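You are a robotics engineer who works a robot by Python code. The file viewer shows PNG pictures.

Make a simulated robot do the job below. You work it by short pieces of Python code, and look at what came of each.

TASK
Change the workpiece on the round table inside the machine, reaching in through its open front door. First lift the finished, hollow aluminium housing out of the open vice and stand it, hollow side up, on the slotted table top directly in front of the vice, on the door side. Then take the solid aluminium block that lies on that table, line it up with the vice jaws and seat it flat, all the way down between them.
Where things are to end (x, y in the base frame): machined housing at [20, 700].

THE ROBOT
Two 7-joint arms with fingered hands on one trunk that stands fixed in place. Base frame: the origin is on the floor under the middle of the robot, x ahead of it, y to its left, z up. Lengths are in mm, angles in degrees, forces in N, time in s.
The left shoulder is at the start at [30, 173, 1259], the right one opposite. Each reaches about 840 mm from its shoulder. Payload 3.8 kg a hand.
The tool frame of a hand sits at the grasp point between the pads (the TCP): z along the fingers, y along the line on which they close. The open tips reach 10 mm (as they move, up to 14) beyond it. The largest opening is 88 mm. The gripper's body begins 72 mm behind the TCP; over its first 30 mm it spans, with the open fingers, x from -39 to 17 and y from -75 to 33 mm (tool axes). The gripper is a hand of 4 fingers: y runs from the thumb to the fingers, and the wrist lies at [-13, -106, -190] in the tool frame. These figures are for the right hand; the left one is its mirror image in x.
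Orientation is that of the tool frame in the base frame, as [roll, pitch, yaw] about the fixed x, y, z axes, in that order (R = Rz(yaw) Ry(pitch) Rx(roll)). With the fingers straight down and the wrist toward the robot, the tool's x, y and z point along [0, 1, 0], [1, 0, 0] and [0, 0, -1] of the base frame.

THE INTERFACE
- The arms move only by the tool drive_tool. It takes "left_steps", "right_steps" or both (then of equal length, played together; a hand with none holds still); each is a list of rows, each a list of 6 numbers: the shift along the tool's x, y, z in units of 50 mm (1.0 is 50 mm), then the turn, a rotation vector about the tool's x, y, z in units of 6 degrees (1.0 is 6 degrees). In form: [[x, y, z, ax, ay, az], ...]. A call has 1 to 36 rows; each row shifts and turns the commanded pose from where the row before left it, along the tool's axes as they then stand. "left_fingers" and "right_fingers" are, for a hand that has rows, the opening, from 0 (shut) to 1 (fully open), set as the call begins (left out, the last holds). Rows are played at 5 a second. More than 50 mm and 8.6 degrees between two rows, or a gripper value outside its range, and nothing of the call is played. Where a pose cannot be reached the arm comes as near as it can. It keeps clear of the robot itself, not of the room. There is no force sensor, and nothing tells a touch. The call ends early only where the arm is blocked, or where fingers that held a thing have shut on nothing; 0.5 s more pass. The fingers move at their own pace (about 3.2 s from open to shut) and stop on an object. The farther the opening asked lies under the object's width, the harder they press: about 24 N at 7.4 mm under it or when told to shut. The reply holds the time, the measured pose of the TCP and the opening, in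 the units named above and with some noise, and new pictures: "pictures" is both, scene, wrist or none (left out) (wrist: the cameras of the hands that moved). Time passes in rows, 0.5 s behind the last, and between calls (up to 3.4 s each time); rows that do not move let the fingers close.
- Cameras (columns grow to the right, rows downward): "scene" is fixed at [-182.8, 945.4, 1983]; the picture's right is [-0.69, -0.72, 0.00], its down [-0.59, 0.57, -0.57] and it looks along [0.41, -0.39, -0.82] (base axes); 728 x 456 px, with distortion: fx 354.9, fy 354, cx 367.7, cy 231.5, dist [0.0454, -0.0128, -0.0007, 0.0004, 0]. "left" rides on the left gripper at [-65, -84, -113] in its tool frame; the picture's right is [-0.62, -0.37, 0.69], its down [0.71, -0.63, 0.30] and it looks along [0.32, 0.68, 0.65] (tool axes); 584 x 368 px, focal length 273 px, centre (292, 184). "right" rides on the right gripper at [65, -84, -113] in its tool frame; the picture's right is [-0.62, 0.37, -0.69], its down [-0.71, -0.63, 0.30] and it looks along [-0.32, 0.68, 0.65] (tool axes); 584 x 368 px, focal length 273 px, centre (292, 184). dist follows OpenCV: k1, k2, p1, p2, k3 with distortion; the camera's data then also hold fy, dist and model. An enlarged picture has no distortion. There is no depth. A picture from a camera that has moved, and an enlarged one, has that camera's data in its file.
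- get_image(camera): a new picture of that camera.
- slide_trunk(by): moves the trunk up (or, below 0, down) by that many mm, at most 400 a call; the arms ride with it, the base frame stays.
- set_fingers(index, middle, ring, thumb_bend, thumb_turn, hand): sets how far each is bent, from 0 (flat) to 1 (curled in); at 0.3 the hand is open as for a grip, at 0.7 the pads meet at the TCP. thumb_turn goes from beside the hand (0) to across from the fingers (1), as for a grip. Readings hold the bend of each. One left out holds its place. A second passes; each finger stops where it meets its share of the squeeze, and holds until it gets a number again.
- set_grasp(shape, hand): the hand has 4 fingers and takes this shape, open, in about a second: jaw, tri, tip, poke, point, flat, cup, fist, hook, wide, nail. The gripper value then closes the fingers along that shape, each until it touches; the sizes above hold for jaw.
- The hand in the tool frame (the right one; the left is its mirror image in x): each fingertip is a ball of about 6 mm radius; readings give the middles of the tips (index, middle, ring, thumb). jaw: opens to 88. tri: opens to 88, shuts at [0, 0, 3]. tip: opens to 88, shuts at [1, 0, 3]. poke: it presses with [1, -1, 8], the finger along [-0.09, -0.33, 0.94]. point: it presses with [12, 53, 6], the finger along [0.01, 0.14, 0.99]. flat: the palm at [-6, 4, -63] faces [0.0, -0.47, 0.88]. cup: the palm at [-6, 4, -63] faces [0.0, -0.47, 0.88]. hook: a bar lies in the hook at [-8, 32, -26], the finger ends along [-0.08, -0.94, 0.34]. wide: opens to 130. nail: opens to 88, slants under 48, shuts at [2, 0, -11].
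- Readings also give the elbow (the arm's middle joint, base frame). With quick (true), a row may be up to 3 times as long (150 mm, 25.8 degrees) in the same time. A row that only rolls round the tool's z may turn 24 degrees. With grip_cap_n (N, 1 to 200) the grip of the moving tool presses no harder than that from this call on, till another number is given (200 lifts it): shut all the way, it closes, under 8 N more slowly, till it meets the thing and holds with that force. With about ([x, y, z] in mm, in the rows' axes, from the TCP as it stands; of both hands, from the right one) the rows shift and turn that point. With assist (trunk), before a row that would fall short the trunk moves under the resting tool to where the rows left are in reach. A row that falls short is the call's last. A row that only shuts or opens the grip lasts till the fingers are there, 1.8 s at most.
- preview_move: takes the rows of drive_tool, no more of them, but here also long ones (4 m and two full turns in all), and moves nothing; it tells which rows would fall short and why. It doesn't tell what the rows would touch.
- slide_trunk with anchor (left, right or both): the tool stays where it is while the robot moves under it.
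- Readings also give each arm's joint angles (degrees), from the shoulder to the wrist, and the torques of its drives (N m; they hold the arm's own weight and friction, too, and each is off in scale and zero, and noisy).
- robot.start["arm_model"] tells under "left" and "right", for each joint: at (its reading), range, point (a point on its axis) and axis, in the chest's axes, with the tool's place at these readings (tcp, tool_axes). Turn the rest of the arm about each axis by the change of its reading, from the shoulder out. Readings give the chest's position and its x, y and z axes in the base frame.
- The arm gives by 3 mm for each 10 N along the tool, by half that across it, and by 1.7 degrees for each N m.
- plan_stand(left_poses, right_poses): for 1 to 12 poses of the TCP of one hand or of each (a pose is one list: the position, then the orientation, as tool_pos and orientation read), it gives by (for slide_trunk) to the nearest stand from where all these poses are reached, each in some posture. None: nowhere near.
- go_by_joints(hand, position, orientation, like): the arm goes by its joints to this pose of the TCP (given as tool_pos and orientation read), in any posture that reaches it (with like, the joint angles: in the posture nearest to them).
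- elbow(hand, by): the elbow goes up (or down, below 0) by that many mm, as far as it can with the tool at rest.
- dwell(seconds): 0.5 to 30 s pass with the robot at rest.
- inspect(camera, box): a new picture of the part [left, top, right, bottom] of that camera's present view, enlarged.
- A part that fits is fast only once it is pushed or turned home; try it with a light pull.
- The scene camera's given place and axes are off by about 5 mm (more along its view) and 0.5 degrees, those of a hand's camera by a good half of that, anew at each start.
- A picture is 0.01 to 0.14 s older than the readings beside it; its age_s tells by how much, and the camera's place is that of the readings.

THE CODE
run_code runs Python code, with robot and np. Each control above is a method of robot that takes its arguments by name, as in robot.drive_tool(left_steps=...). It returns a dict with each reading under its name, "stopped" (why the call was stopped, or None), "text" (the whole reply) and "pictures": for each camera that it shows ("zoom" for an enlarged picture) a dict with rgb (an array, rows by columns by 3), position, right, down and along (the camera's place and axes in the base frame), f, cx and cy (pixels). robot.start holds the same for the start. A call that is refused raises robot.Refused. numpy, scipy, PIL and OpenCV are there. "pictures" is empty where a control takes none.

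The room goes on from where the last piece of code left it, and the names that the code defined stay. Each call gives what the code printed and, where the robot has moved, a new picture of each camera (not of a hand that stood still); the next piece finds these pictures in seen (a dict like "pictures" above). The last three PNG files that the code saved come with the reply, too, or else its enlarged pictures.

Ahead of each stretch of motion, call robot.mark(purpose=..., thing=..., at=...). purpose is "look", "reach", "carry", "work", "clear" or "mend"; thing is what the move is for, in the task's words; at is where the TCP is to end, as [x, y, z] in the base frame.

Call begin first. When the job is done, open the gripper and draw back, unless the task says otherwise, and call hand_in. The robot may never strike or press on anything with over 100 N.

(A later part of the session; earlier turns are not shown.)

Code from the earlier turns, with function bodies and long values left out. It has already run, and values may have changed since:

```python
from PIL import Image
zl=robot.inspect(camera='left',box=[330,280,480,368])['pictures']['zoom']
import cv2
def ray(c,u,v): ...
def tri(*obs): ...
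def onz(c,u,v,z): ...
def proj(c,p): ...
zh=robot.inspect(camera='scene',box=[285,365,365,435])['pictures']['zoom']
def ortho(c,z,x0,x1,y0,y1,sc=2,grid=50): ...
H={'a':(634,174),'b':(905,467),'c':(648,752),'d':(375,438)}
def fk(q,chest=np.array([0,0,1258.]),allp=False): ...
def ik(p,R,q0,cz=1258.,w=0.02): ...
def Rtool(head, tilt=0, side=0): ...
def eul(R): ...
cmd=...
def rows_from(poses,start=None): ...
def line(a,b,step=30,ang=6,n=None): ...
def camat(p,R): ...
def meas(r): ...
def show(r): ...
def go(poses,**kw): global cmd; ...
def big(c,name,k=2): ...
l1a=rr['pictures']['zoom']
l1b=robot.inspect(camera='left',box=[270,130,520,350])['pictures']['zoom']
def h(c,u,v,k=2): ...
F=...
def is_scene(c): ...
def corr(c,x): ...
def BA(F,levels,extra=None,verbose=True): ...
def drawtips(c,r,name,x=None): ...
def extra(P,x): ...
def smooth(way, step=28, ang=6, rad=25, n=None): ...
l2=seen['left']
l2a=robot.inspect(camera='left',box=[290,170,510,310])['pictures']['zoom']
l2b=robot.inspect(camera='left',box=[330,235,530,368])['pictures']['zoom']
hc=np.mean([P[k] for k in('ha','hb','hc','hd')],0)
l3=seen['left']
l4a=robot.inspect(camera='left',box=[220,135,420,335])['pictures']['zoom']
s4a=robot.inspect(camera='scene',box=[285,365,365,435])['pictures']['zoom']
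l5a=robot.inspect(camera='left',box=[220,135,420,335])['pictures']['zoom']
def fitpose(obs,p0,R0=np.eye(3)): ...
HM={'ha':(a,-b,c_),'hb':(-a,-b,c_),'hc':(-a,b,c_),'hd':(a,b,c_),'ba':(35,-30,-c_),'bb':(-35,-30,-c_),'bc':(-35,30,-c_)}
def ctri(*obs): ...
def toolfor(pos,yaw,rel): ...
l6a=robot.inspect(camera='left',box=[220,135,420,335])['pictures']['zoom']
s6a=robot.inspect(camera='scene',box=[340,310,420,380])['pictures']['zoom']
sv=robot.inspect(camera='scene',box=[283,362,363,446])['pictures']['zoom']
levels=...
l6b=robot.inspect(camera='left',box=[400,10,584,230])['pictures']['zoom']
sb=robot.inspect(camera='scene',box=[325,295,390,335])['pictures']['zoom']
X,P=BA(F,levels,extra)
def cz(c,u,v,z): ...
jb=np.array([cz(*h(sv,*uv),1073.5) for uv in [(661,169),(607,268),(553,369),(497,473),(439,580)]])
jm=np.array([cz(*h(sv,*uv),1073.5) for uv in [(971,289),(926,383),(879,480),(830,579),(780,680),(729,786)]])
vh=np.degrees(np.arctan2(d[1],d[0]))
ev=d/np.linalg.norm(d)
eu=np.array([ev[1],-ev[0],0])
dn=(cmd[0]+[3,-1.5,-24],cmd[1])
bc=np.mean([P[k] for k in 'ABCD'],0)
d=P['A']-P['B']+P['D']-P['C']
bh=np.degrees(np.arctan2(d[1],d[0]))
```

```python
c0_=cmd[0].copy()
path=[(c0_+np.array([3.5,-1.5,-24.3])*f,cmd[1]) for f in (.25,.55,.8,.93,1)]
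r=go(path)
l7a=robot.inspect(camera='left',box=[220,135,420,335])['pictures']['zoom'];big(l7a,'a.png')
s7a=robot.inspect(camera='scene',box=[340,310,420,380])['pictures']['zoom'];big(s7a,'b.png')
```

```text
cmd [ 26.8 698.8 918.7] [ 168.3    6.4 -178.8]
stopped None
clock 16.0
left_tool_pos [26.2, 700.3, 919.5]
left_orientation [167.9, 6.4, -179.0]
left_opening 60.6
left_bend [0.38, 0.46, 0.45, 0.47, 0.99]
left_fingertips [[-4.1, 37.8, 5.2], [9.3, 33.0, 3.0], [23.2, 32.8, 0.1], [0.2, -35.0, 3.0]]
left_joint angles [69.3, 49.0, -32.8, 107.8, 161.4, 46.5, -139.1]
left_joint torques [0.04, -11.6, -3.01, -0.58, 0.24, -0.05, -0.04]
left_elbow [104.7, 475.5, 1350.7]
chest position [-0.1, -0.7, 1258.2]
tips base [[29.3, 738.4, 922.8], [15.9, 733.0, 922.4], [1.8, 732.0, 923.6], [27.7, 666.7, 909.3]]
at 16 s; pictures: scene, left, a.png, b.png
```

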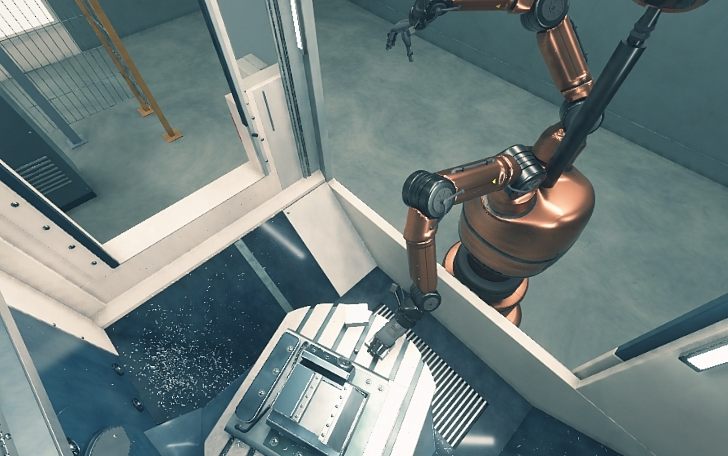

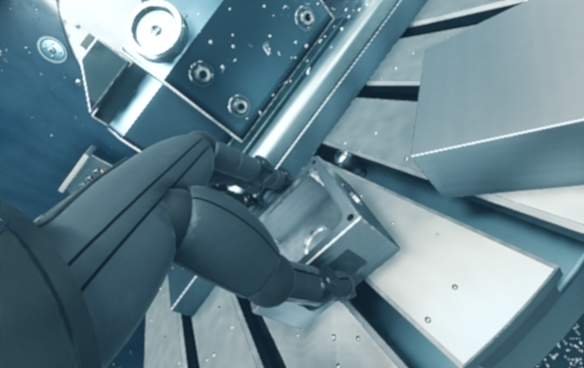

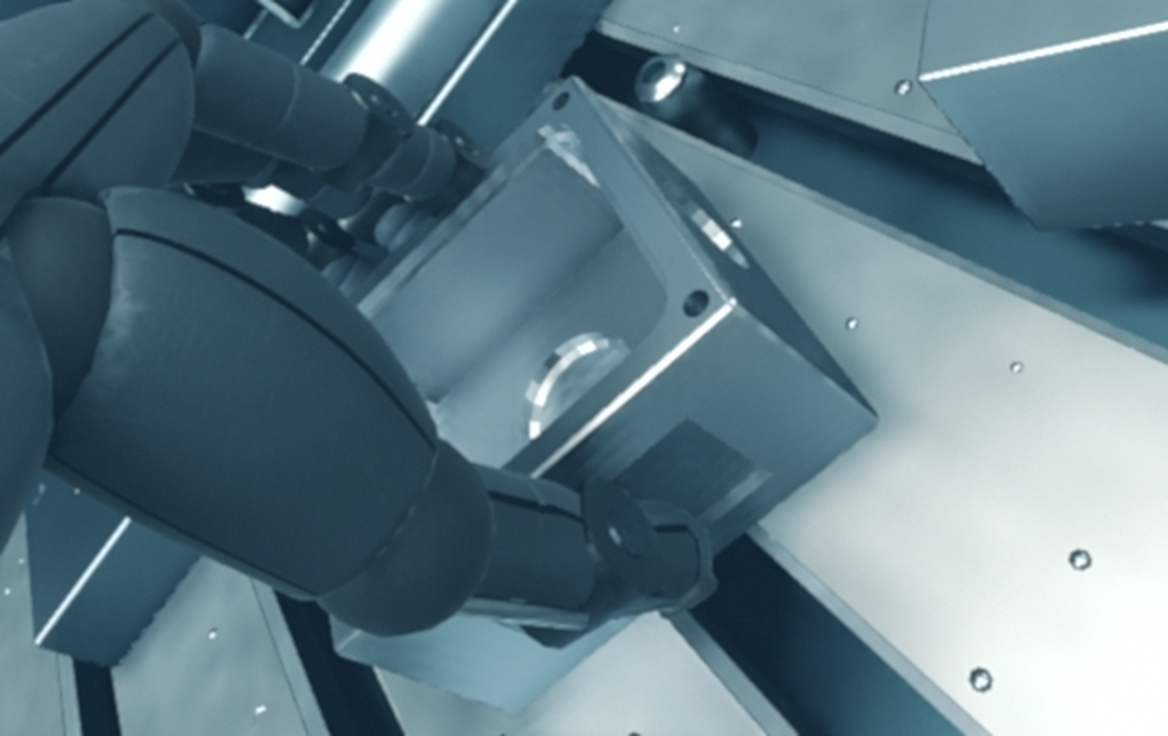

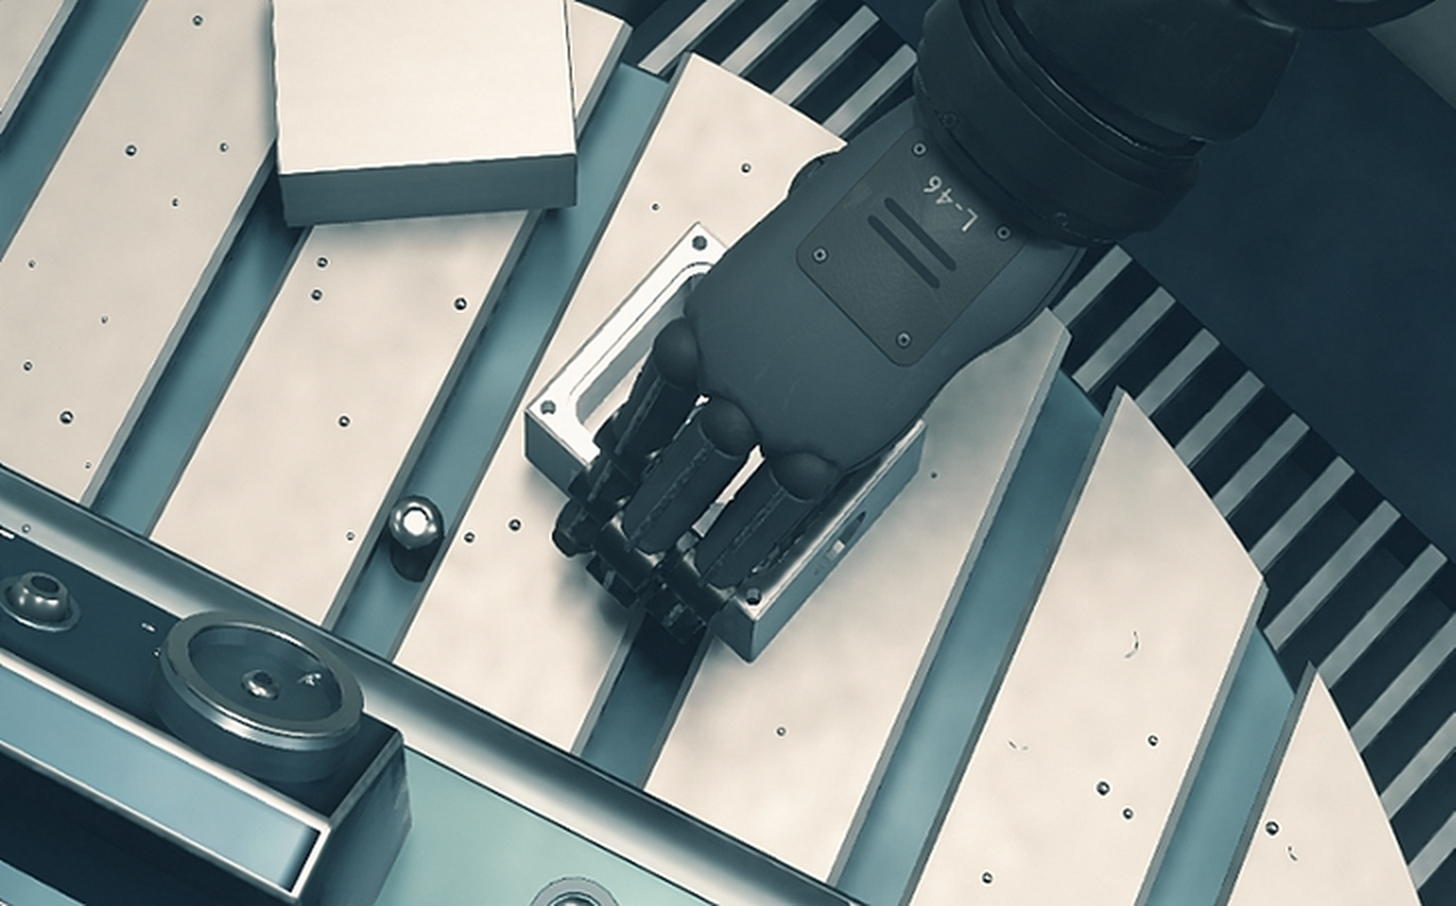

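```python
def ortho2(c,org,e1,e2,r1,r2,sc=10,grid=10):
    a=np.arange(r1[0],r1[1],1/sc);b=np.arange(r2[1],r2[0],-1/sc)
    A,B=np.meshgrid(a,b);Pw=np.array(org,float)+A[...,None]*e1+B[...,None]*e2
    uv=proj(corr(c,X),Pw).astype(np.float32)
    im=cv2.remap(c['rgb'],uv[...,0],uv[...,1],cv2.INTER_CUBIC).copy()
    if grid:
        for x in range(int(np.ceil(r1[0]/grid))*grid,r1[1],grid):
            u=int(round((x-r1[0])*sc))
            for y in range(0,im.shape[0],40): cv2.line(im,(u,y),(u,y+8),(255,0,0),1)
            cv2.putText(im,str(x),(u+2,22),0,.45,(255,0,0))
        for y in range(int(np.ceil(r2[0]/grid))*grid,r2[1],grid):
            v=int(round((r2[1]-y)*sc))
            for x in range(0,im.shape[1],40): cv2.line(im,(x,v),(x+8,v),(255,0,0),1)
            cv2.putText(im,str(y),(2,v-2),0,.45,(255,0,0))
    return im
bv=np.array([np.cos(np.radians(bh)),np.sin(np.radians(bh)),0]);bu=np.array([bv[1],-bv[0],0])
Image.fromarray(np.hstack([ortho2(sb,bc,bu,bv,(-36,36),(-42,42)),ortho2(l6b,bc,bu,bv,(-36,36),(-42,42))])).save('a.png')
vc=309.8*eu+880*ev+[0,0,1071];print(vc)
Image.fromarray(np.hstack([ortho2(c,vc,eu,ev,(-48,48),(-70,70),6) for c in (sv,l2b,l5a)])).save('b.png')
Pq={k:cz(*h(zh,*v),1109.1) for k,v in H.items()};print([np.linalg.norm(Pq[a]-Pq[b]).round(1) for a,b in ('ab','bc','cd','da')])
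```

```text
[ -11.59870698  932.86735927 1071.        ]
[np.float64(68.4), np.float64(59.0), np.float64(69.1), np.float64(58.9)]
at 16 s; pictures: a.png, b.png
```

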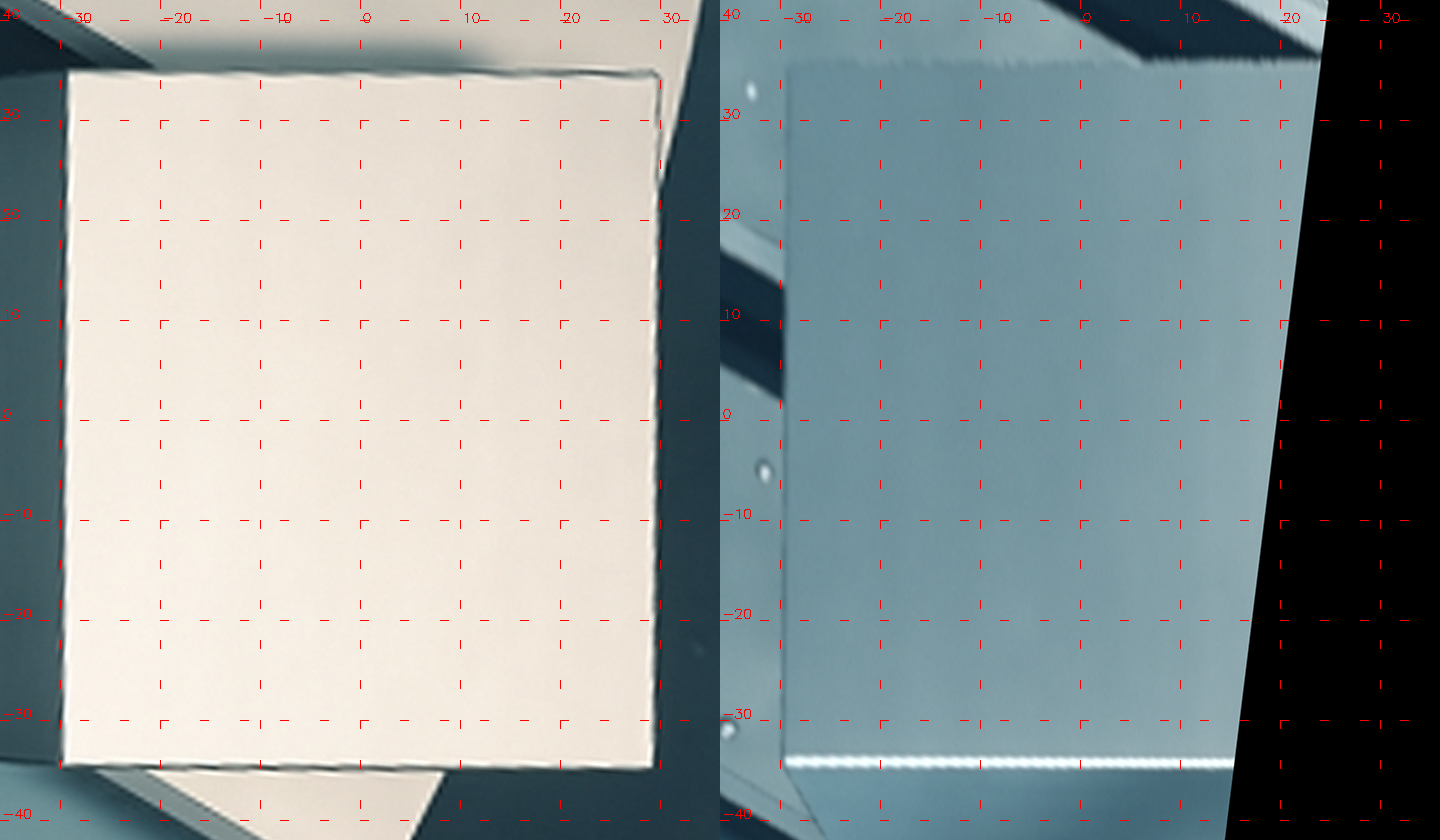

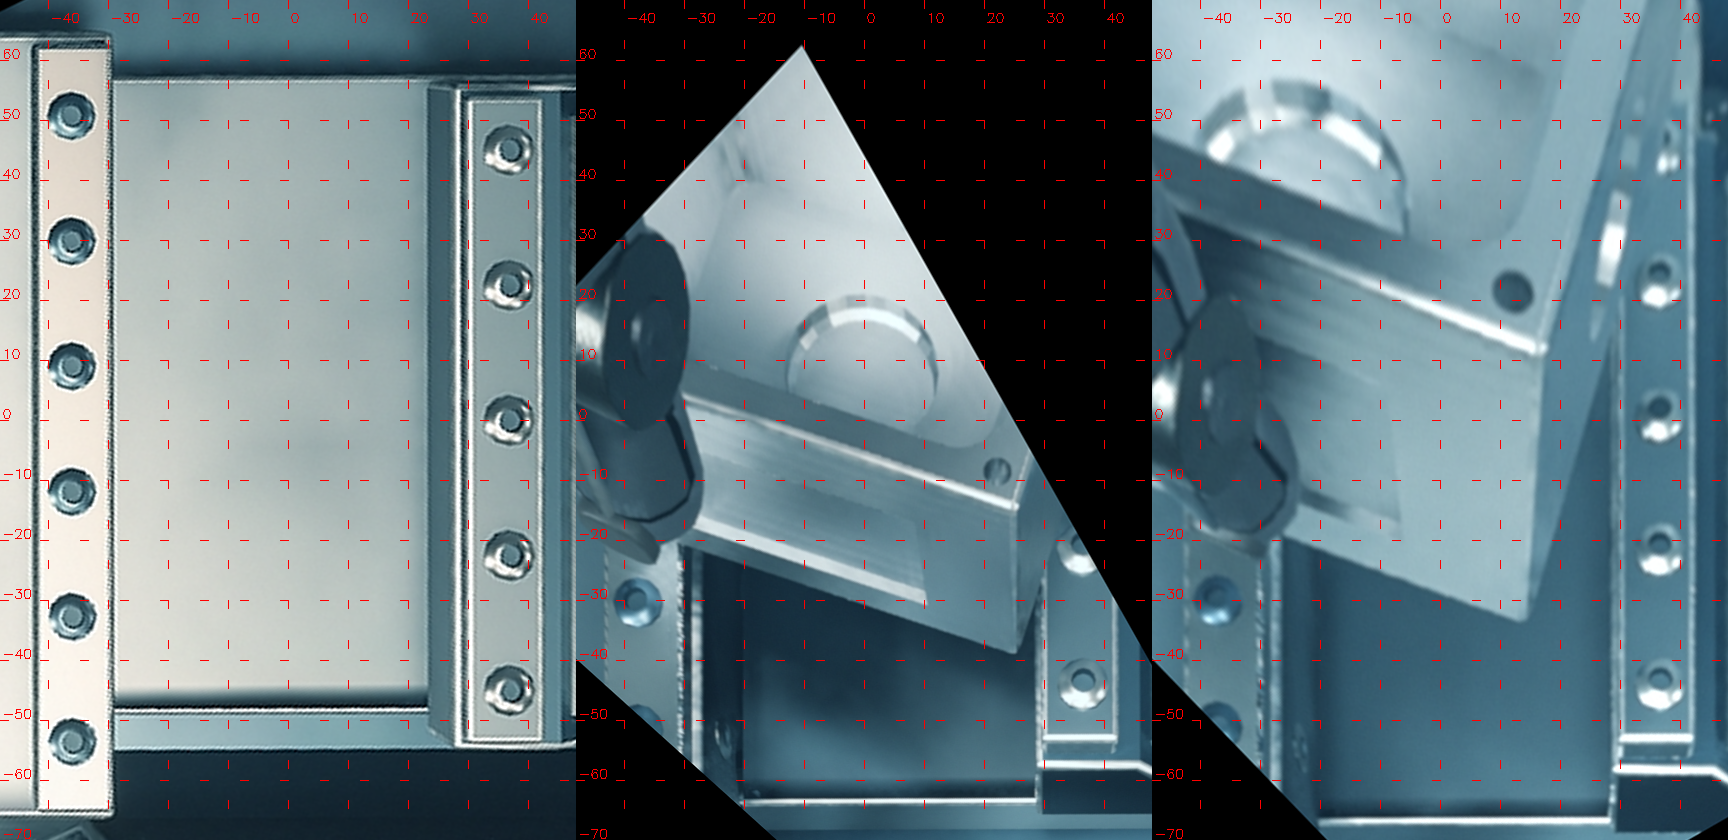

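```python
def profile(c,org,e1,e2,r1,r2,st=.05):
    a=np.arange(*r1,st);b=np.arange(*r2,.25);A,B=np.meshgrid(a,b)
    uv=proj(corr(c,X),np.array(org,float)+A[...,None]*e1+B[...,None]*e2).astype(np.float32)
    return a,cv2.remap(c['rgb'].astype(np.float32).mean(2),uv[...,0],uv[...,1],cv2.INTER_CUBIC).mean(0)
def plots(items,name,cols=2):
    ims=[]
    for t,(a,g) in items:
        im=np.full((300,700,3),255,np.uint8);x=(a-a[0])/(a[-1]-a[0])*699
        for k in range(int(np.ceil(a[0])),int(np.floor(a[-1]))+1):
            u=int((k-a[0])/(a[-1]-a[0])*699);cv2.line(im,(u,0),(u,299),(200,200,200));cv2.putText(im,str(k),(u+1,295),0,.4,(0,0,0))
        cv2.polylines(im,[np.stack([x,280-g],1).astype(np.int32)],False,(0,0,200),1);cv2.putText(im,t,(5,15),0,.5,(200,0,0));ims.append(im)
    while len(ims)%cols: ims.append(ims[0]*0)
    Image.fromarray(np.vstack([np.hstack(ims[i:i+cols]) for i in range(0,len(ims),cols)])).save(name)
sv2=robot.inspect(camera='scene',box=[295,375,350,425])['pictures']['zoom'];big(sv2,'b.png')
plots([('jaw-',profile(sv2,vc,eu,ev,(-46,-26),(-20,20))),('jaw+',profile(sv2,vc,eu,ev,(20,46),(-20,20))),
('blk-',profile(sb,bc,bu,bv,(-34,-24),(-8,8))),('blk+',profile(sb,bc,bu,bv,(24,34),(-8,8))),
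('blkv-',profile(sb,bc,bv,bu,(-40,-30),(-10,0))),('blkv+',profile(sb,bc,bv,bu,(30,40),(-10,0))),
('hand jaw-',profile(l2b,vc,eu,ev,(-46,-22),(-45,-35))),('hand jaw+',profile(l2b,vc,eu,ev,(22,46),(-38,-30)))],'a.png')
```

```text
at 16 s; pictures: b.png, a.png
```

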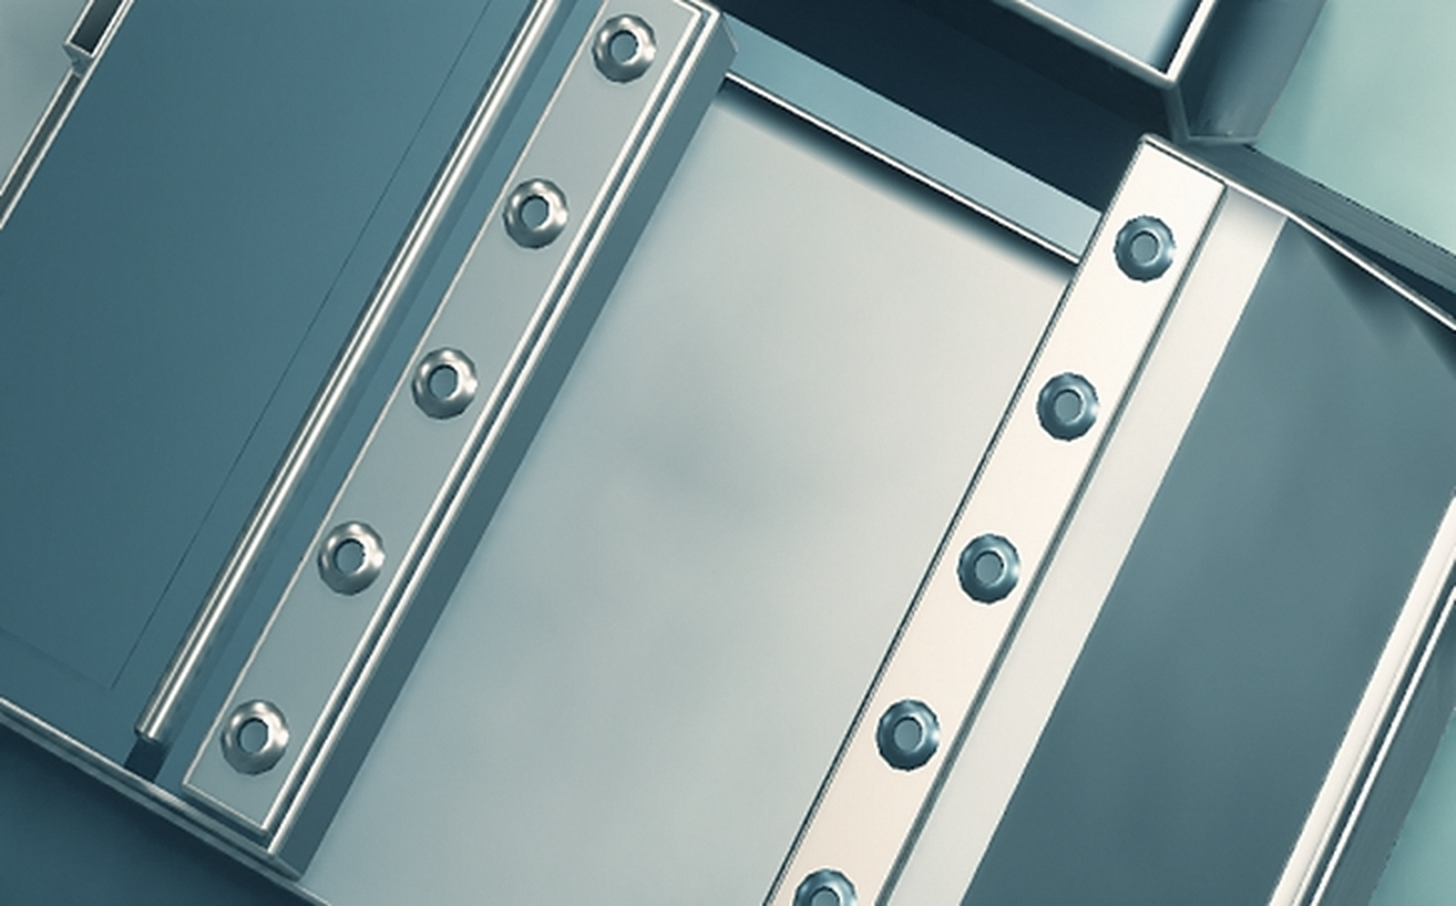

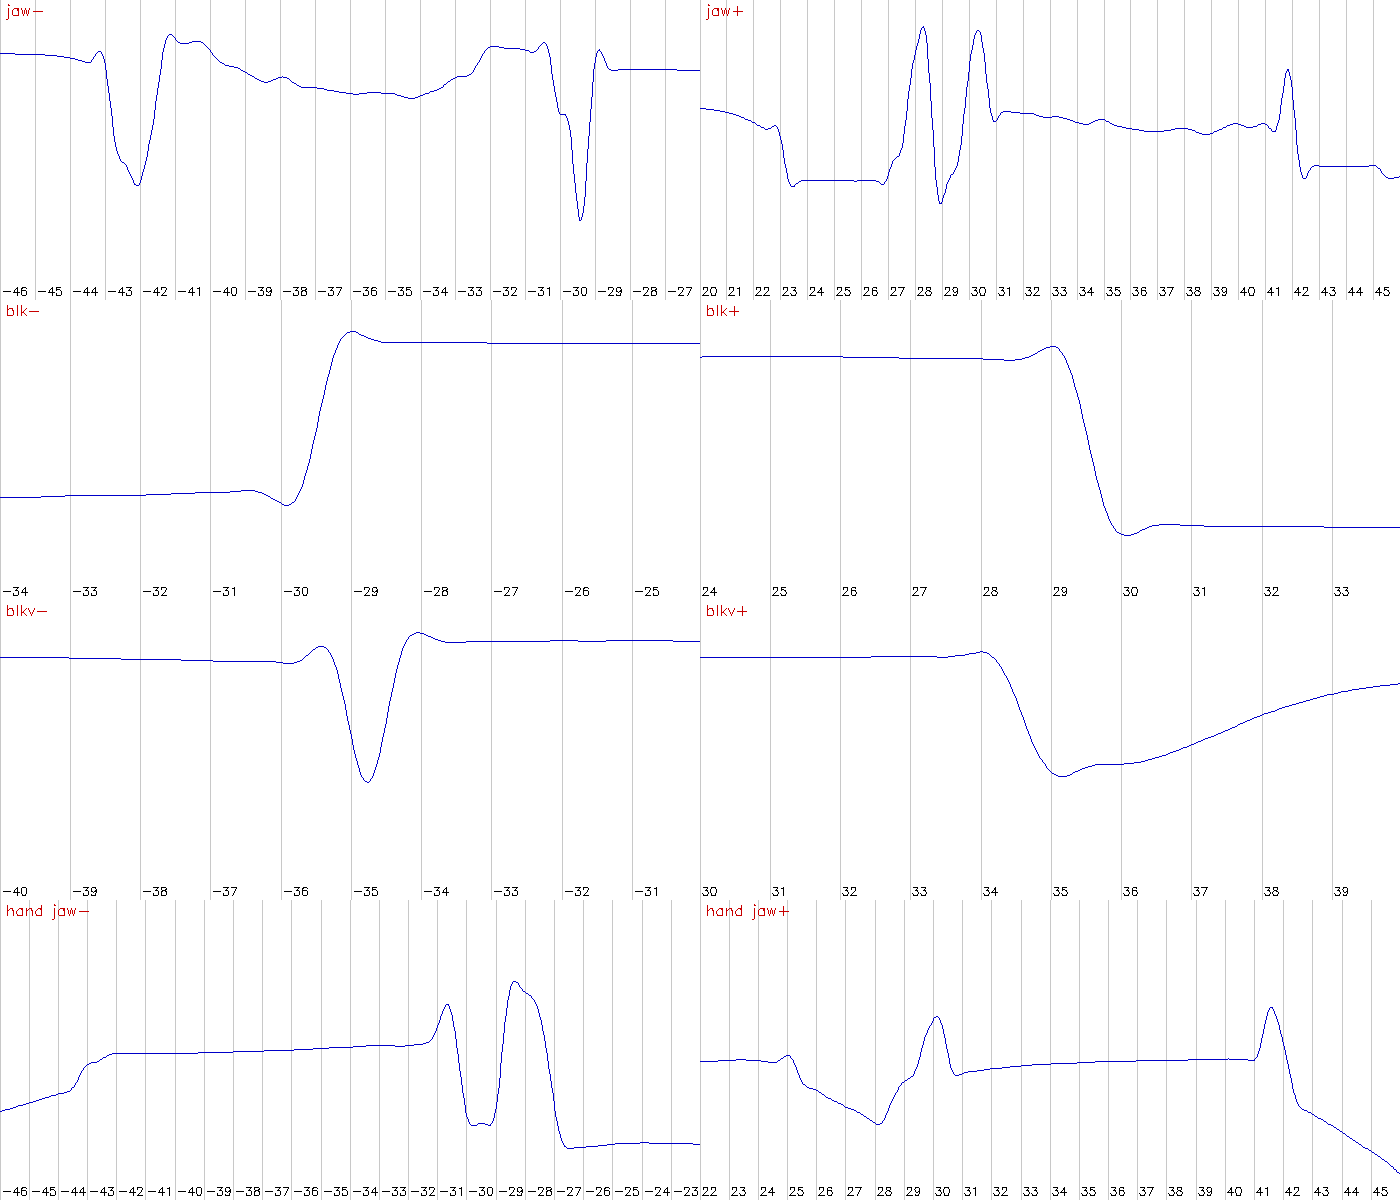

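```python
def vco(p): p=np.array(p);return np.array([(p-vc)@eu,(p-vc)@ev,p[2]]).round(1)
def vt(n,*o):
    p,e=ctri(*o);print(n,vco(p),e)
vt('step corner',h(l1a,872,415),h(l2a,998,578),h(l4a,1016,472),h(l5a,1050,428))
vt('inner',h(l1a,921,322),h(l2a,1090,438),h(l4a,1095,353),h(l5a,1109,341))
vt('slope top',h(l1a,968,304),h(l2a,1150,412),h(l4a,1152,326),h(l5a,1152,322))
vt('rod end',h(l1a,917,292),h(l2a,1080,384),h(l4a,1089,309),h(l5a,1103,309),h(sv,623,127))
vt('far top',h(l1a,1103,35),h(sv,443,10))
vt('strip corner',h(l1a,843,394),h(l2a,959,544),h(l4a,984,443),h(l5a,1027,407))
vt('strip corner2',h(l1a,875,330),h(l2a,1020,449),h(l4a,1034,359),h(l5a,1062,346),h(sv,661,124))
vt('m far top',h(l1b,505,641),h(sv,1190,357))
im=[ortho2(c,vc+[0,0,dz],eu,ev,(-110,110),(-80,80),4) for c,dz in ((sv,0),(l1b,0),(l2,0),(l3,0))]
Image.fromarray(np.vstack([np.hstack(im[:2]),np.hstack(im[2:])])).save('a.png')
Image.fromarray(l1b['rgb'][150:330,110:330]).resize((1320,1080),Image.LANCZOS).save('b.png')
l7b=robot.inspect(camera='left',box=[60,0,260,160])['pictures']['zoom'];big(l7b,'c.png')
```

```text
step corner [  29.1  -56.3 1066.9] [0.3, 0.5, 0.9, 0.3]
inner [  46.   -55.6 1065.7] [0.3, 0.5, 0.9, 0.1]
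slope top [  52.7  -55.1 1057.6] [0.2, 0.5, 0.7, 0.4]
rod end [  50.8  -50.3 1062.8] [0.7, 0.3, 1.0, 0.1, 0.2]
far top [ 101.3  -54.3 1058.1] [0.3, 0.3]
strip corner [  29.9  -54.1 1072.3] [0.4, 0.6, 1.0, 0.2]
strip corner2 [  41.4  -53.3 1071.6] [0.3, 0.3, 0.9, 0.3, 0.1]
m far top [ -82.5  -71.8 1012.7] [2.8, 2.8]
at 16 s; pictures: a.png, b.png, c.png
```

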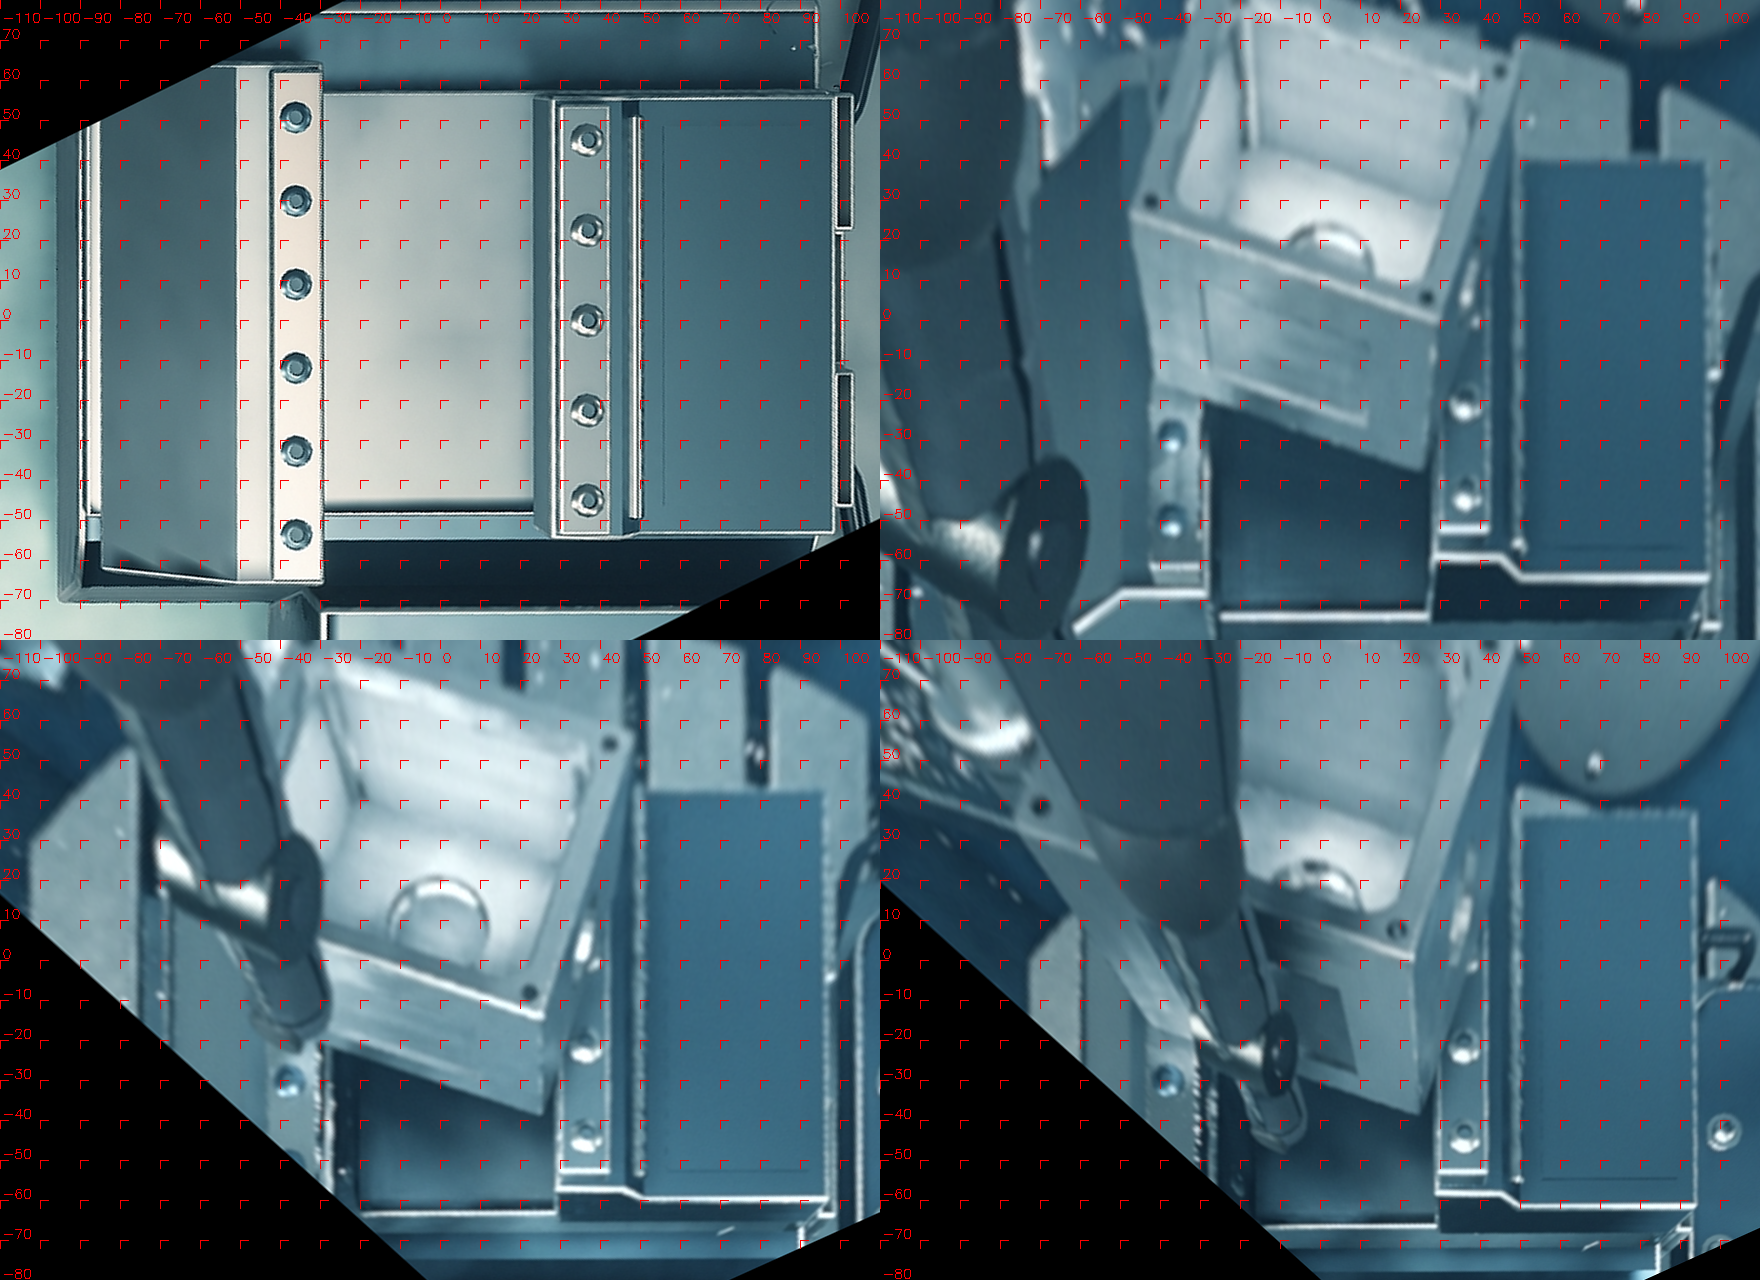

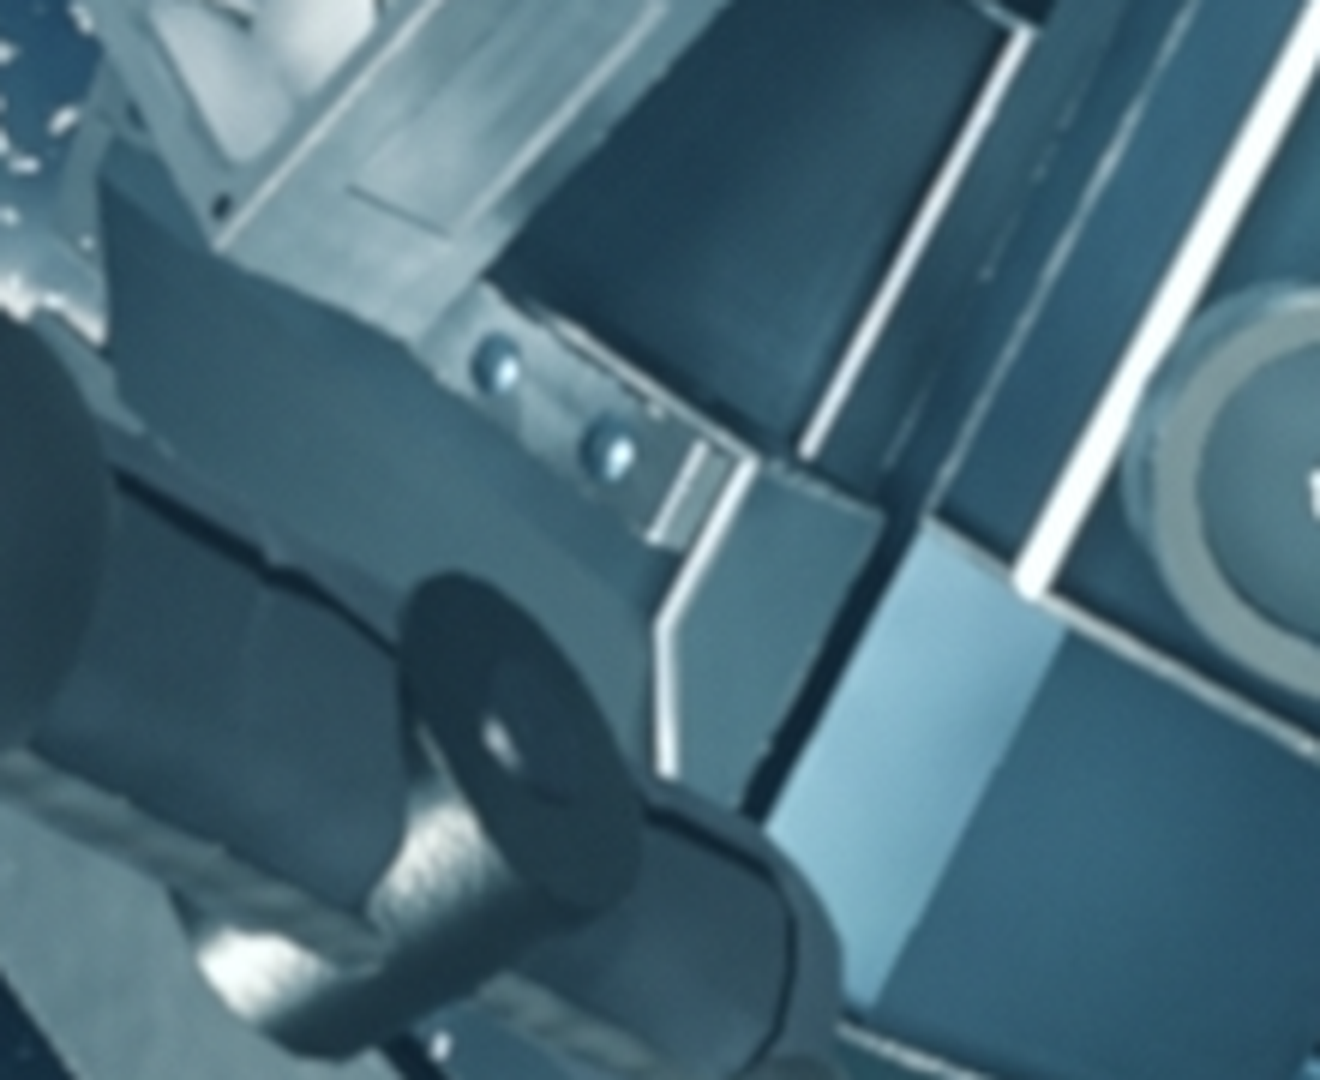

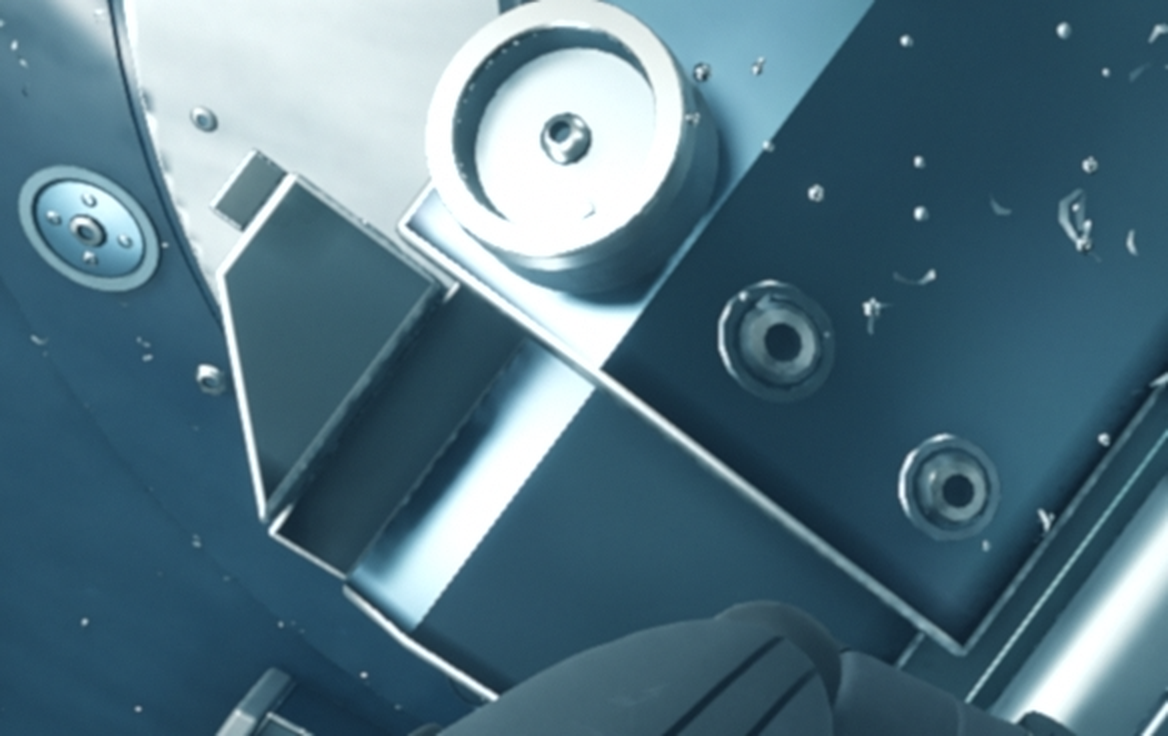

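```python
a,b=30.7,25.6
HM={'ha':(a,-b,0),'hb':(-a,-b,0),'hc':(-a,b,0),'hd':(a,b,0),'ba':(34.7,-29.7,-35),'bb':(-34.7,-29.7,-35),'bc':(-34.7,29.7,-35)}
o0=[(k,o) for k in ('ha','hb','hc','hd') for o in F[k]]+[('ba',h(l1a,764,392)),('ba',h(l2a,811,504)),('bb',h(l1a,489,690)),('bb',h(zh,921,510)),('bc',h(zh,672,781))]
o4=[('ha',h(l4a,678,298)),('hd',h(l4a,549,94)),('ba',h(l4a,880,407)),('bb',h(l4a,531,708)),('hd',h(s4a,404,435)),('hb',h(s4a,872,452)),('hc',h(s4a,653,705)),('bc',h(s4a,679,771))]
o7=[('ha',h(l7a,695,302)),('hd',h(l7a,561,100)),('ba',h(l7a,878,419)),('bb',h(l7a,514,711)),('hd',h(s7a,548,407)),('ha',h(s7a,699,243)),('hc',h(s7a,753,596)),('bc',h(s7a,750,662))]
for o in (o0,o4,o7):
    p_,R_=fitpose([(HM[k],x) for k,x in o],hc);print(vco(p_))
print('floor edge',[vco(cz(*h(sv,820,242),z)) for z in (1040,1045,1050)],[vco(cz(*h(l2b,770,505),z)) for z in (1040,1045,1050)])
Image.fromarray(np.hstack([ortho2(sb,bc,bu,bv,(-36,36),(-42,42)),ortho2(zl,bc,bu,bv,(-36,36),(-42,42))])).save('a.png')
z_=robot.inspect(camera='left',box=[70,20,140,80])['pictures']['zoom'];big(z_,'b.png')
z_=robot.inspect(camera='scene',box=[255,340,385,456])['pictures']['zoom'];big(z_,'c.png')
```

```text
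fit [  -8.9  932.4 1109.1] [-0.4  1.5  2.3] [-0.2  1.1  0.7  0.4  0.3  0.7 -0.9  1.2 -0.2  0.4 -0.7  0.5 -0.5  0.4
 -0.9 -0.3  1.   0.2  0.1  0.1 -0.1 -0.2 -0.1 -1.1  1.3 -0.4 -0.8  0.4
  0.8 -2.1 -0.7  0.2]
[   2.3   -1.3 1109.1]
fit [  -7.7  931.1 1108. ] [-0.2  2.1  3.9] [-0.  -0.2  1.   0.2  0.4 -1.4 -0.8 -1.4  2.1 -0.4  0.3  1.1  0.2 -0.5
  1.1 -0. ]
[   3.   -3. 1108.]
fit [ 19.2 701.6 929.9] [-0.5 -0.3  2.9] [ 0.6 -1.8  1.8 -2.2  2.6 -0.8 -1.2 -1.5  3.3  0.5  4.2  1.1  1.8  1.9
  1.4  1.5]
[ -50.5 -227.7  929.9]
floor edge [array([   3.4,  -51.3, 1040. ]), array([   2.4,  -50.7, 1045. ]), array([   1.6,  -50.1, 1050. ])] [array([ 4.00e-01, -5.20e+01,  1.04e+03]), array([   1.1,  -53.8, 1045. ]), array([   1.8,  -55.7, 1050. ])]
at 16 s; pictures: a.png, b.png, c.png
```

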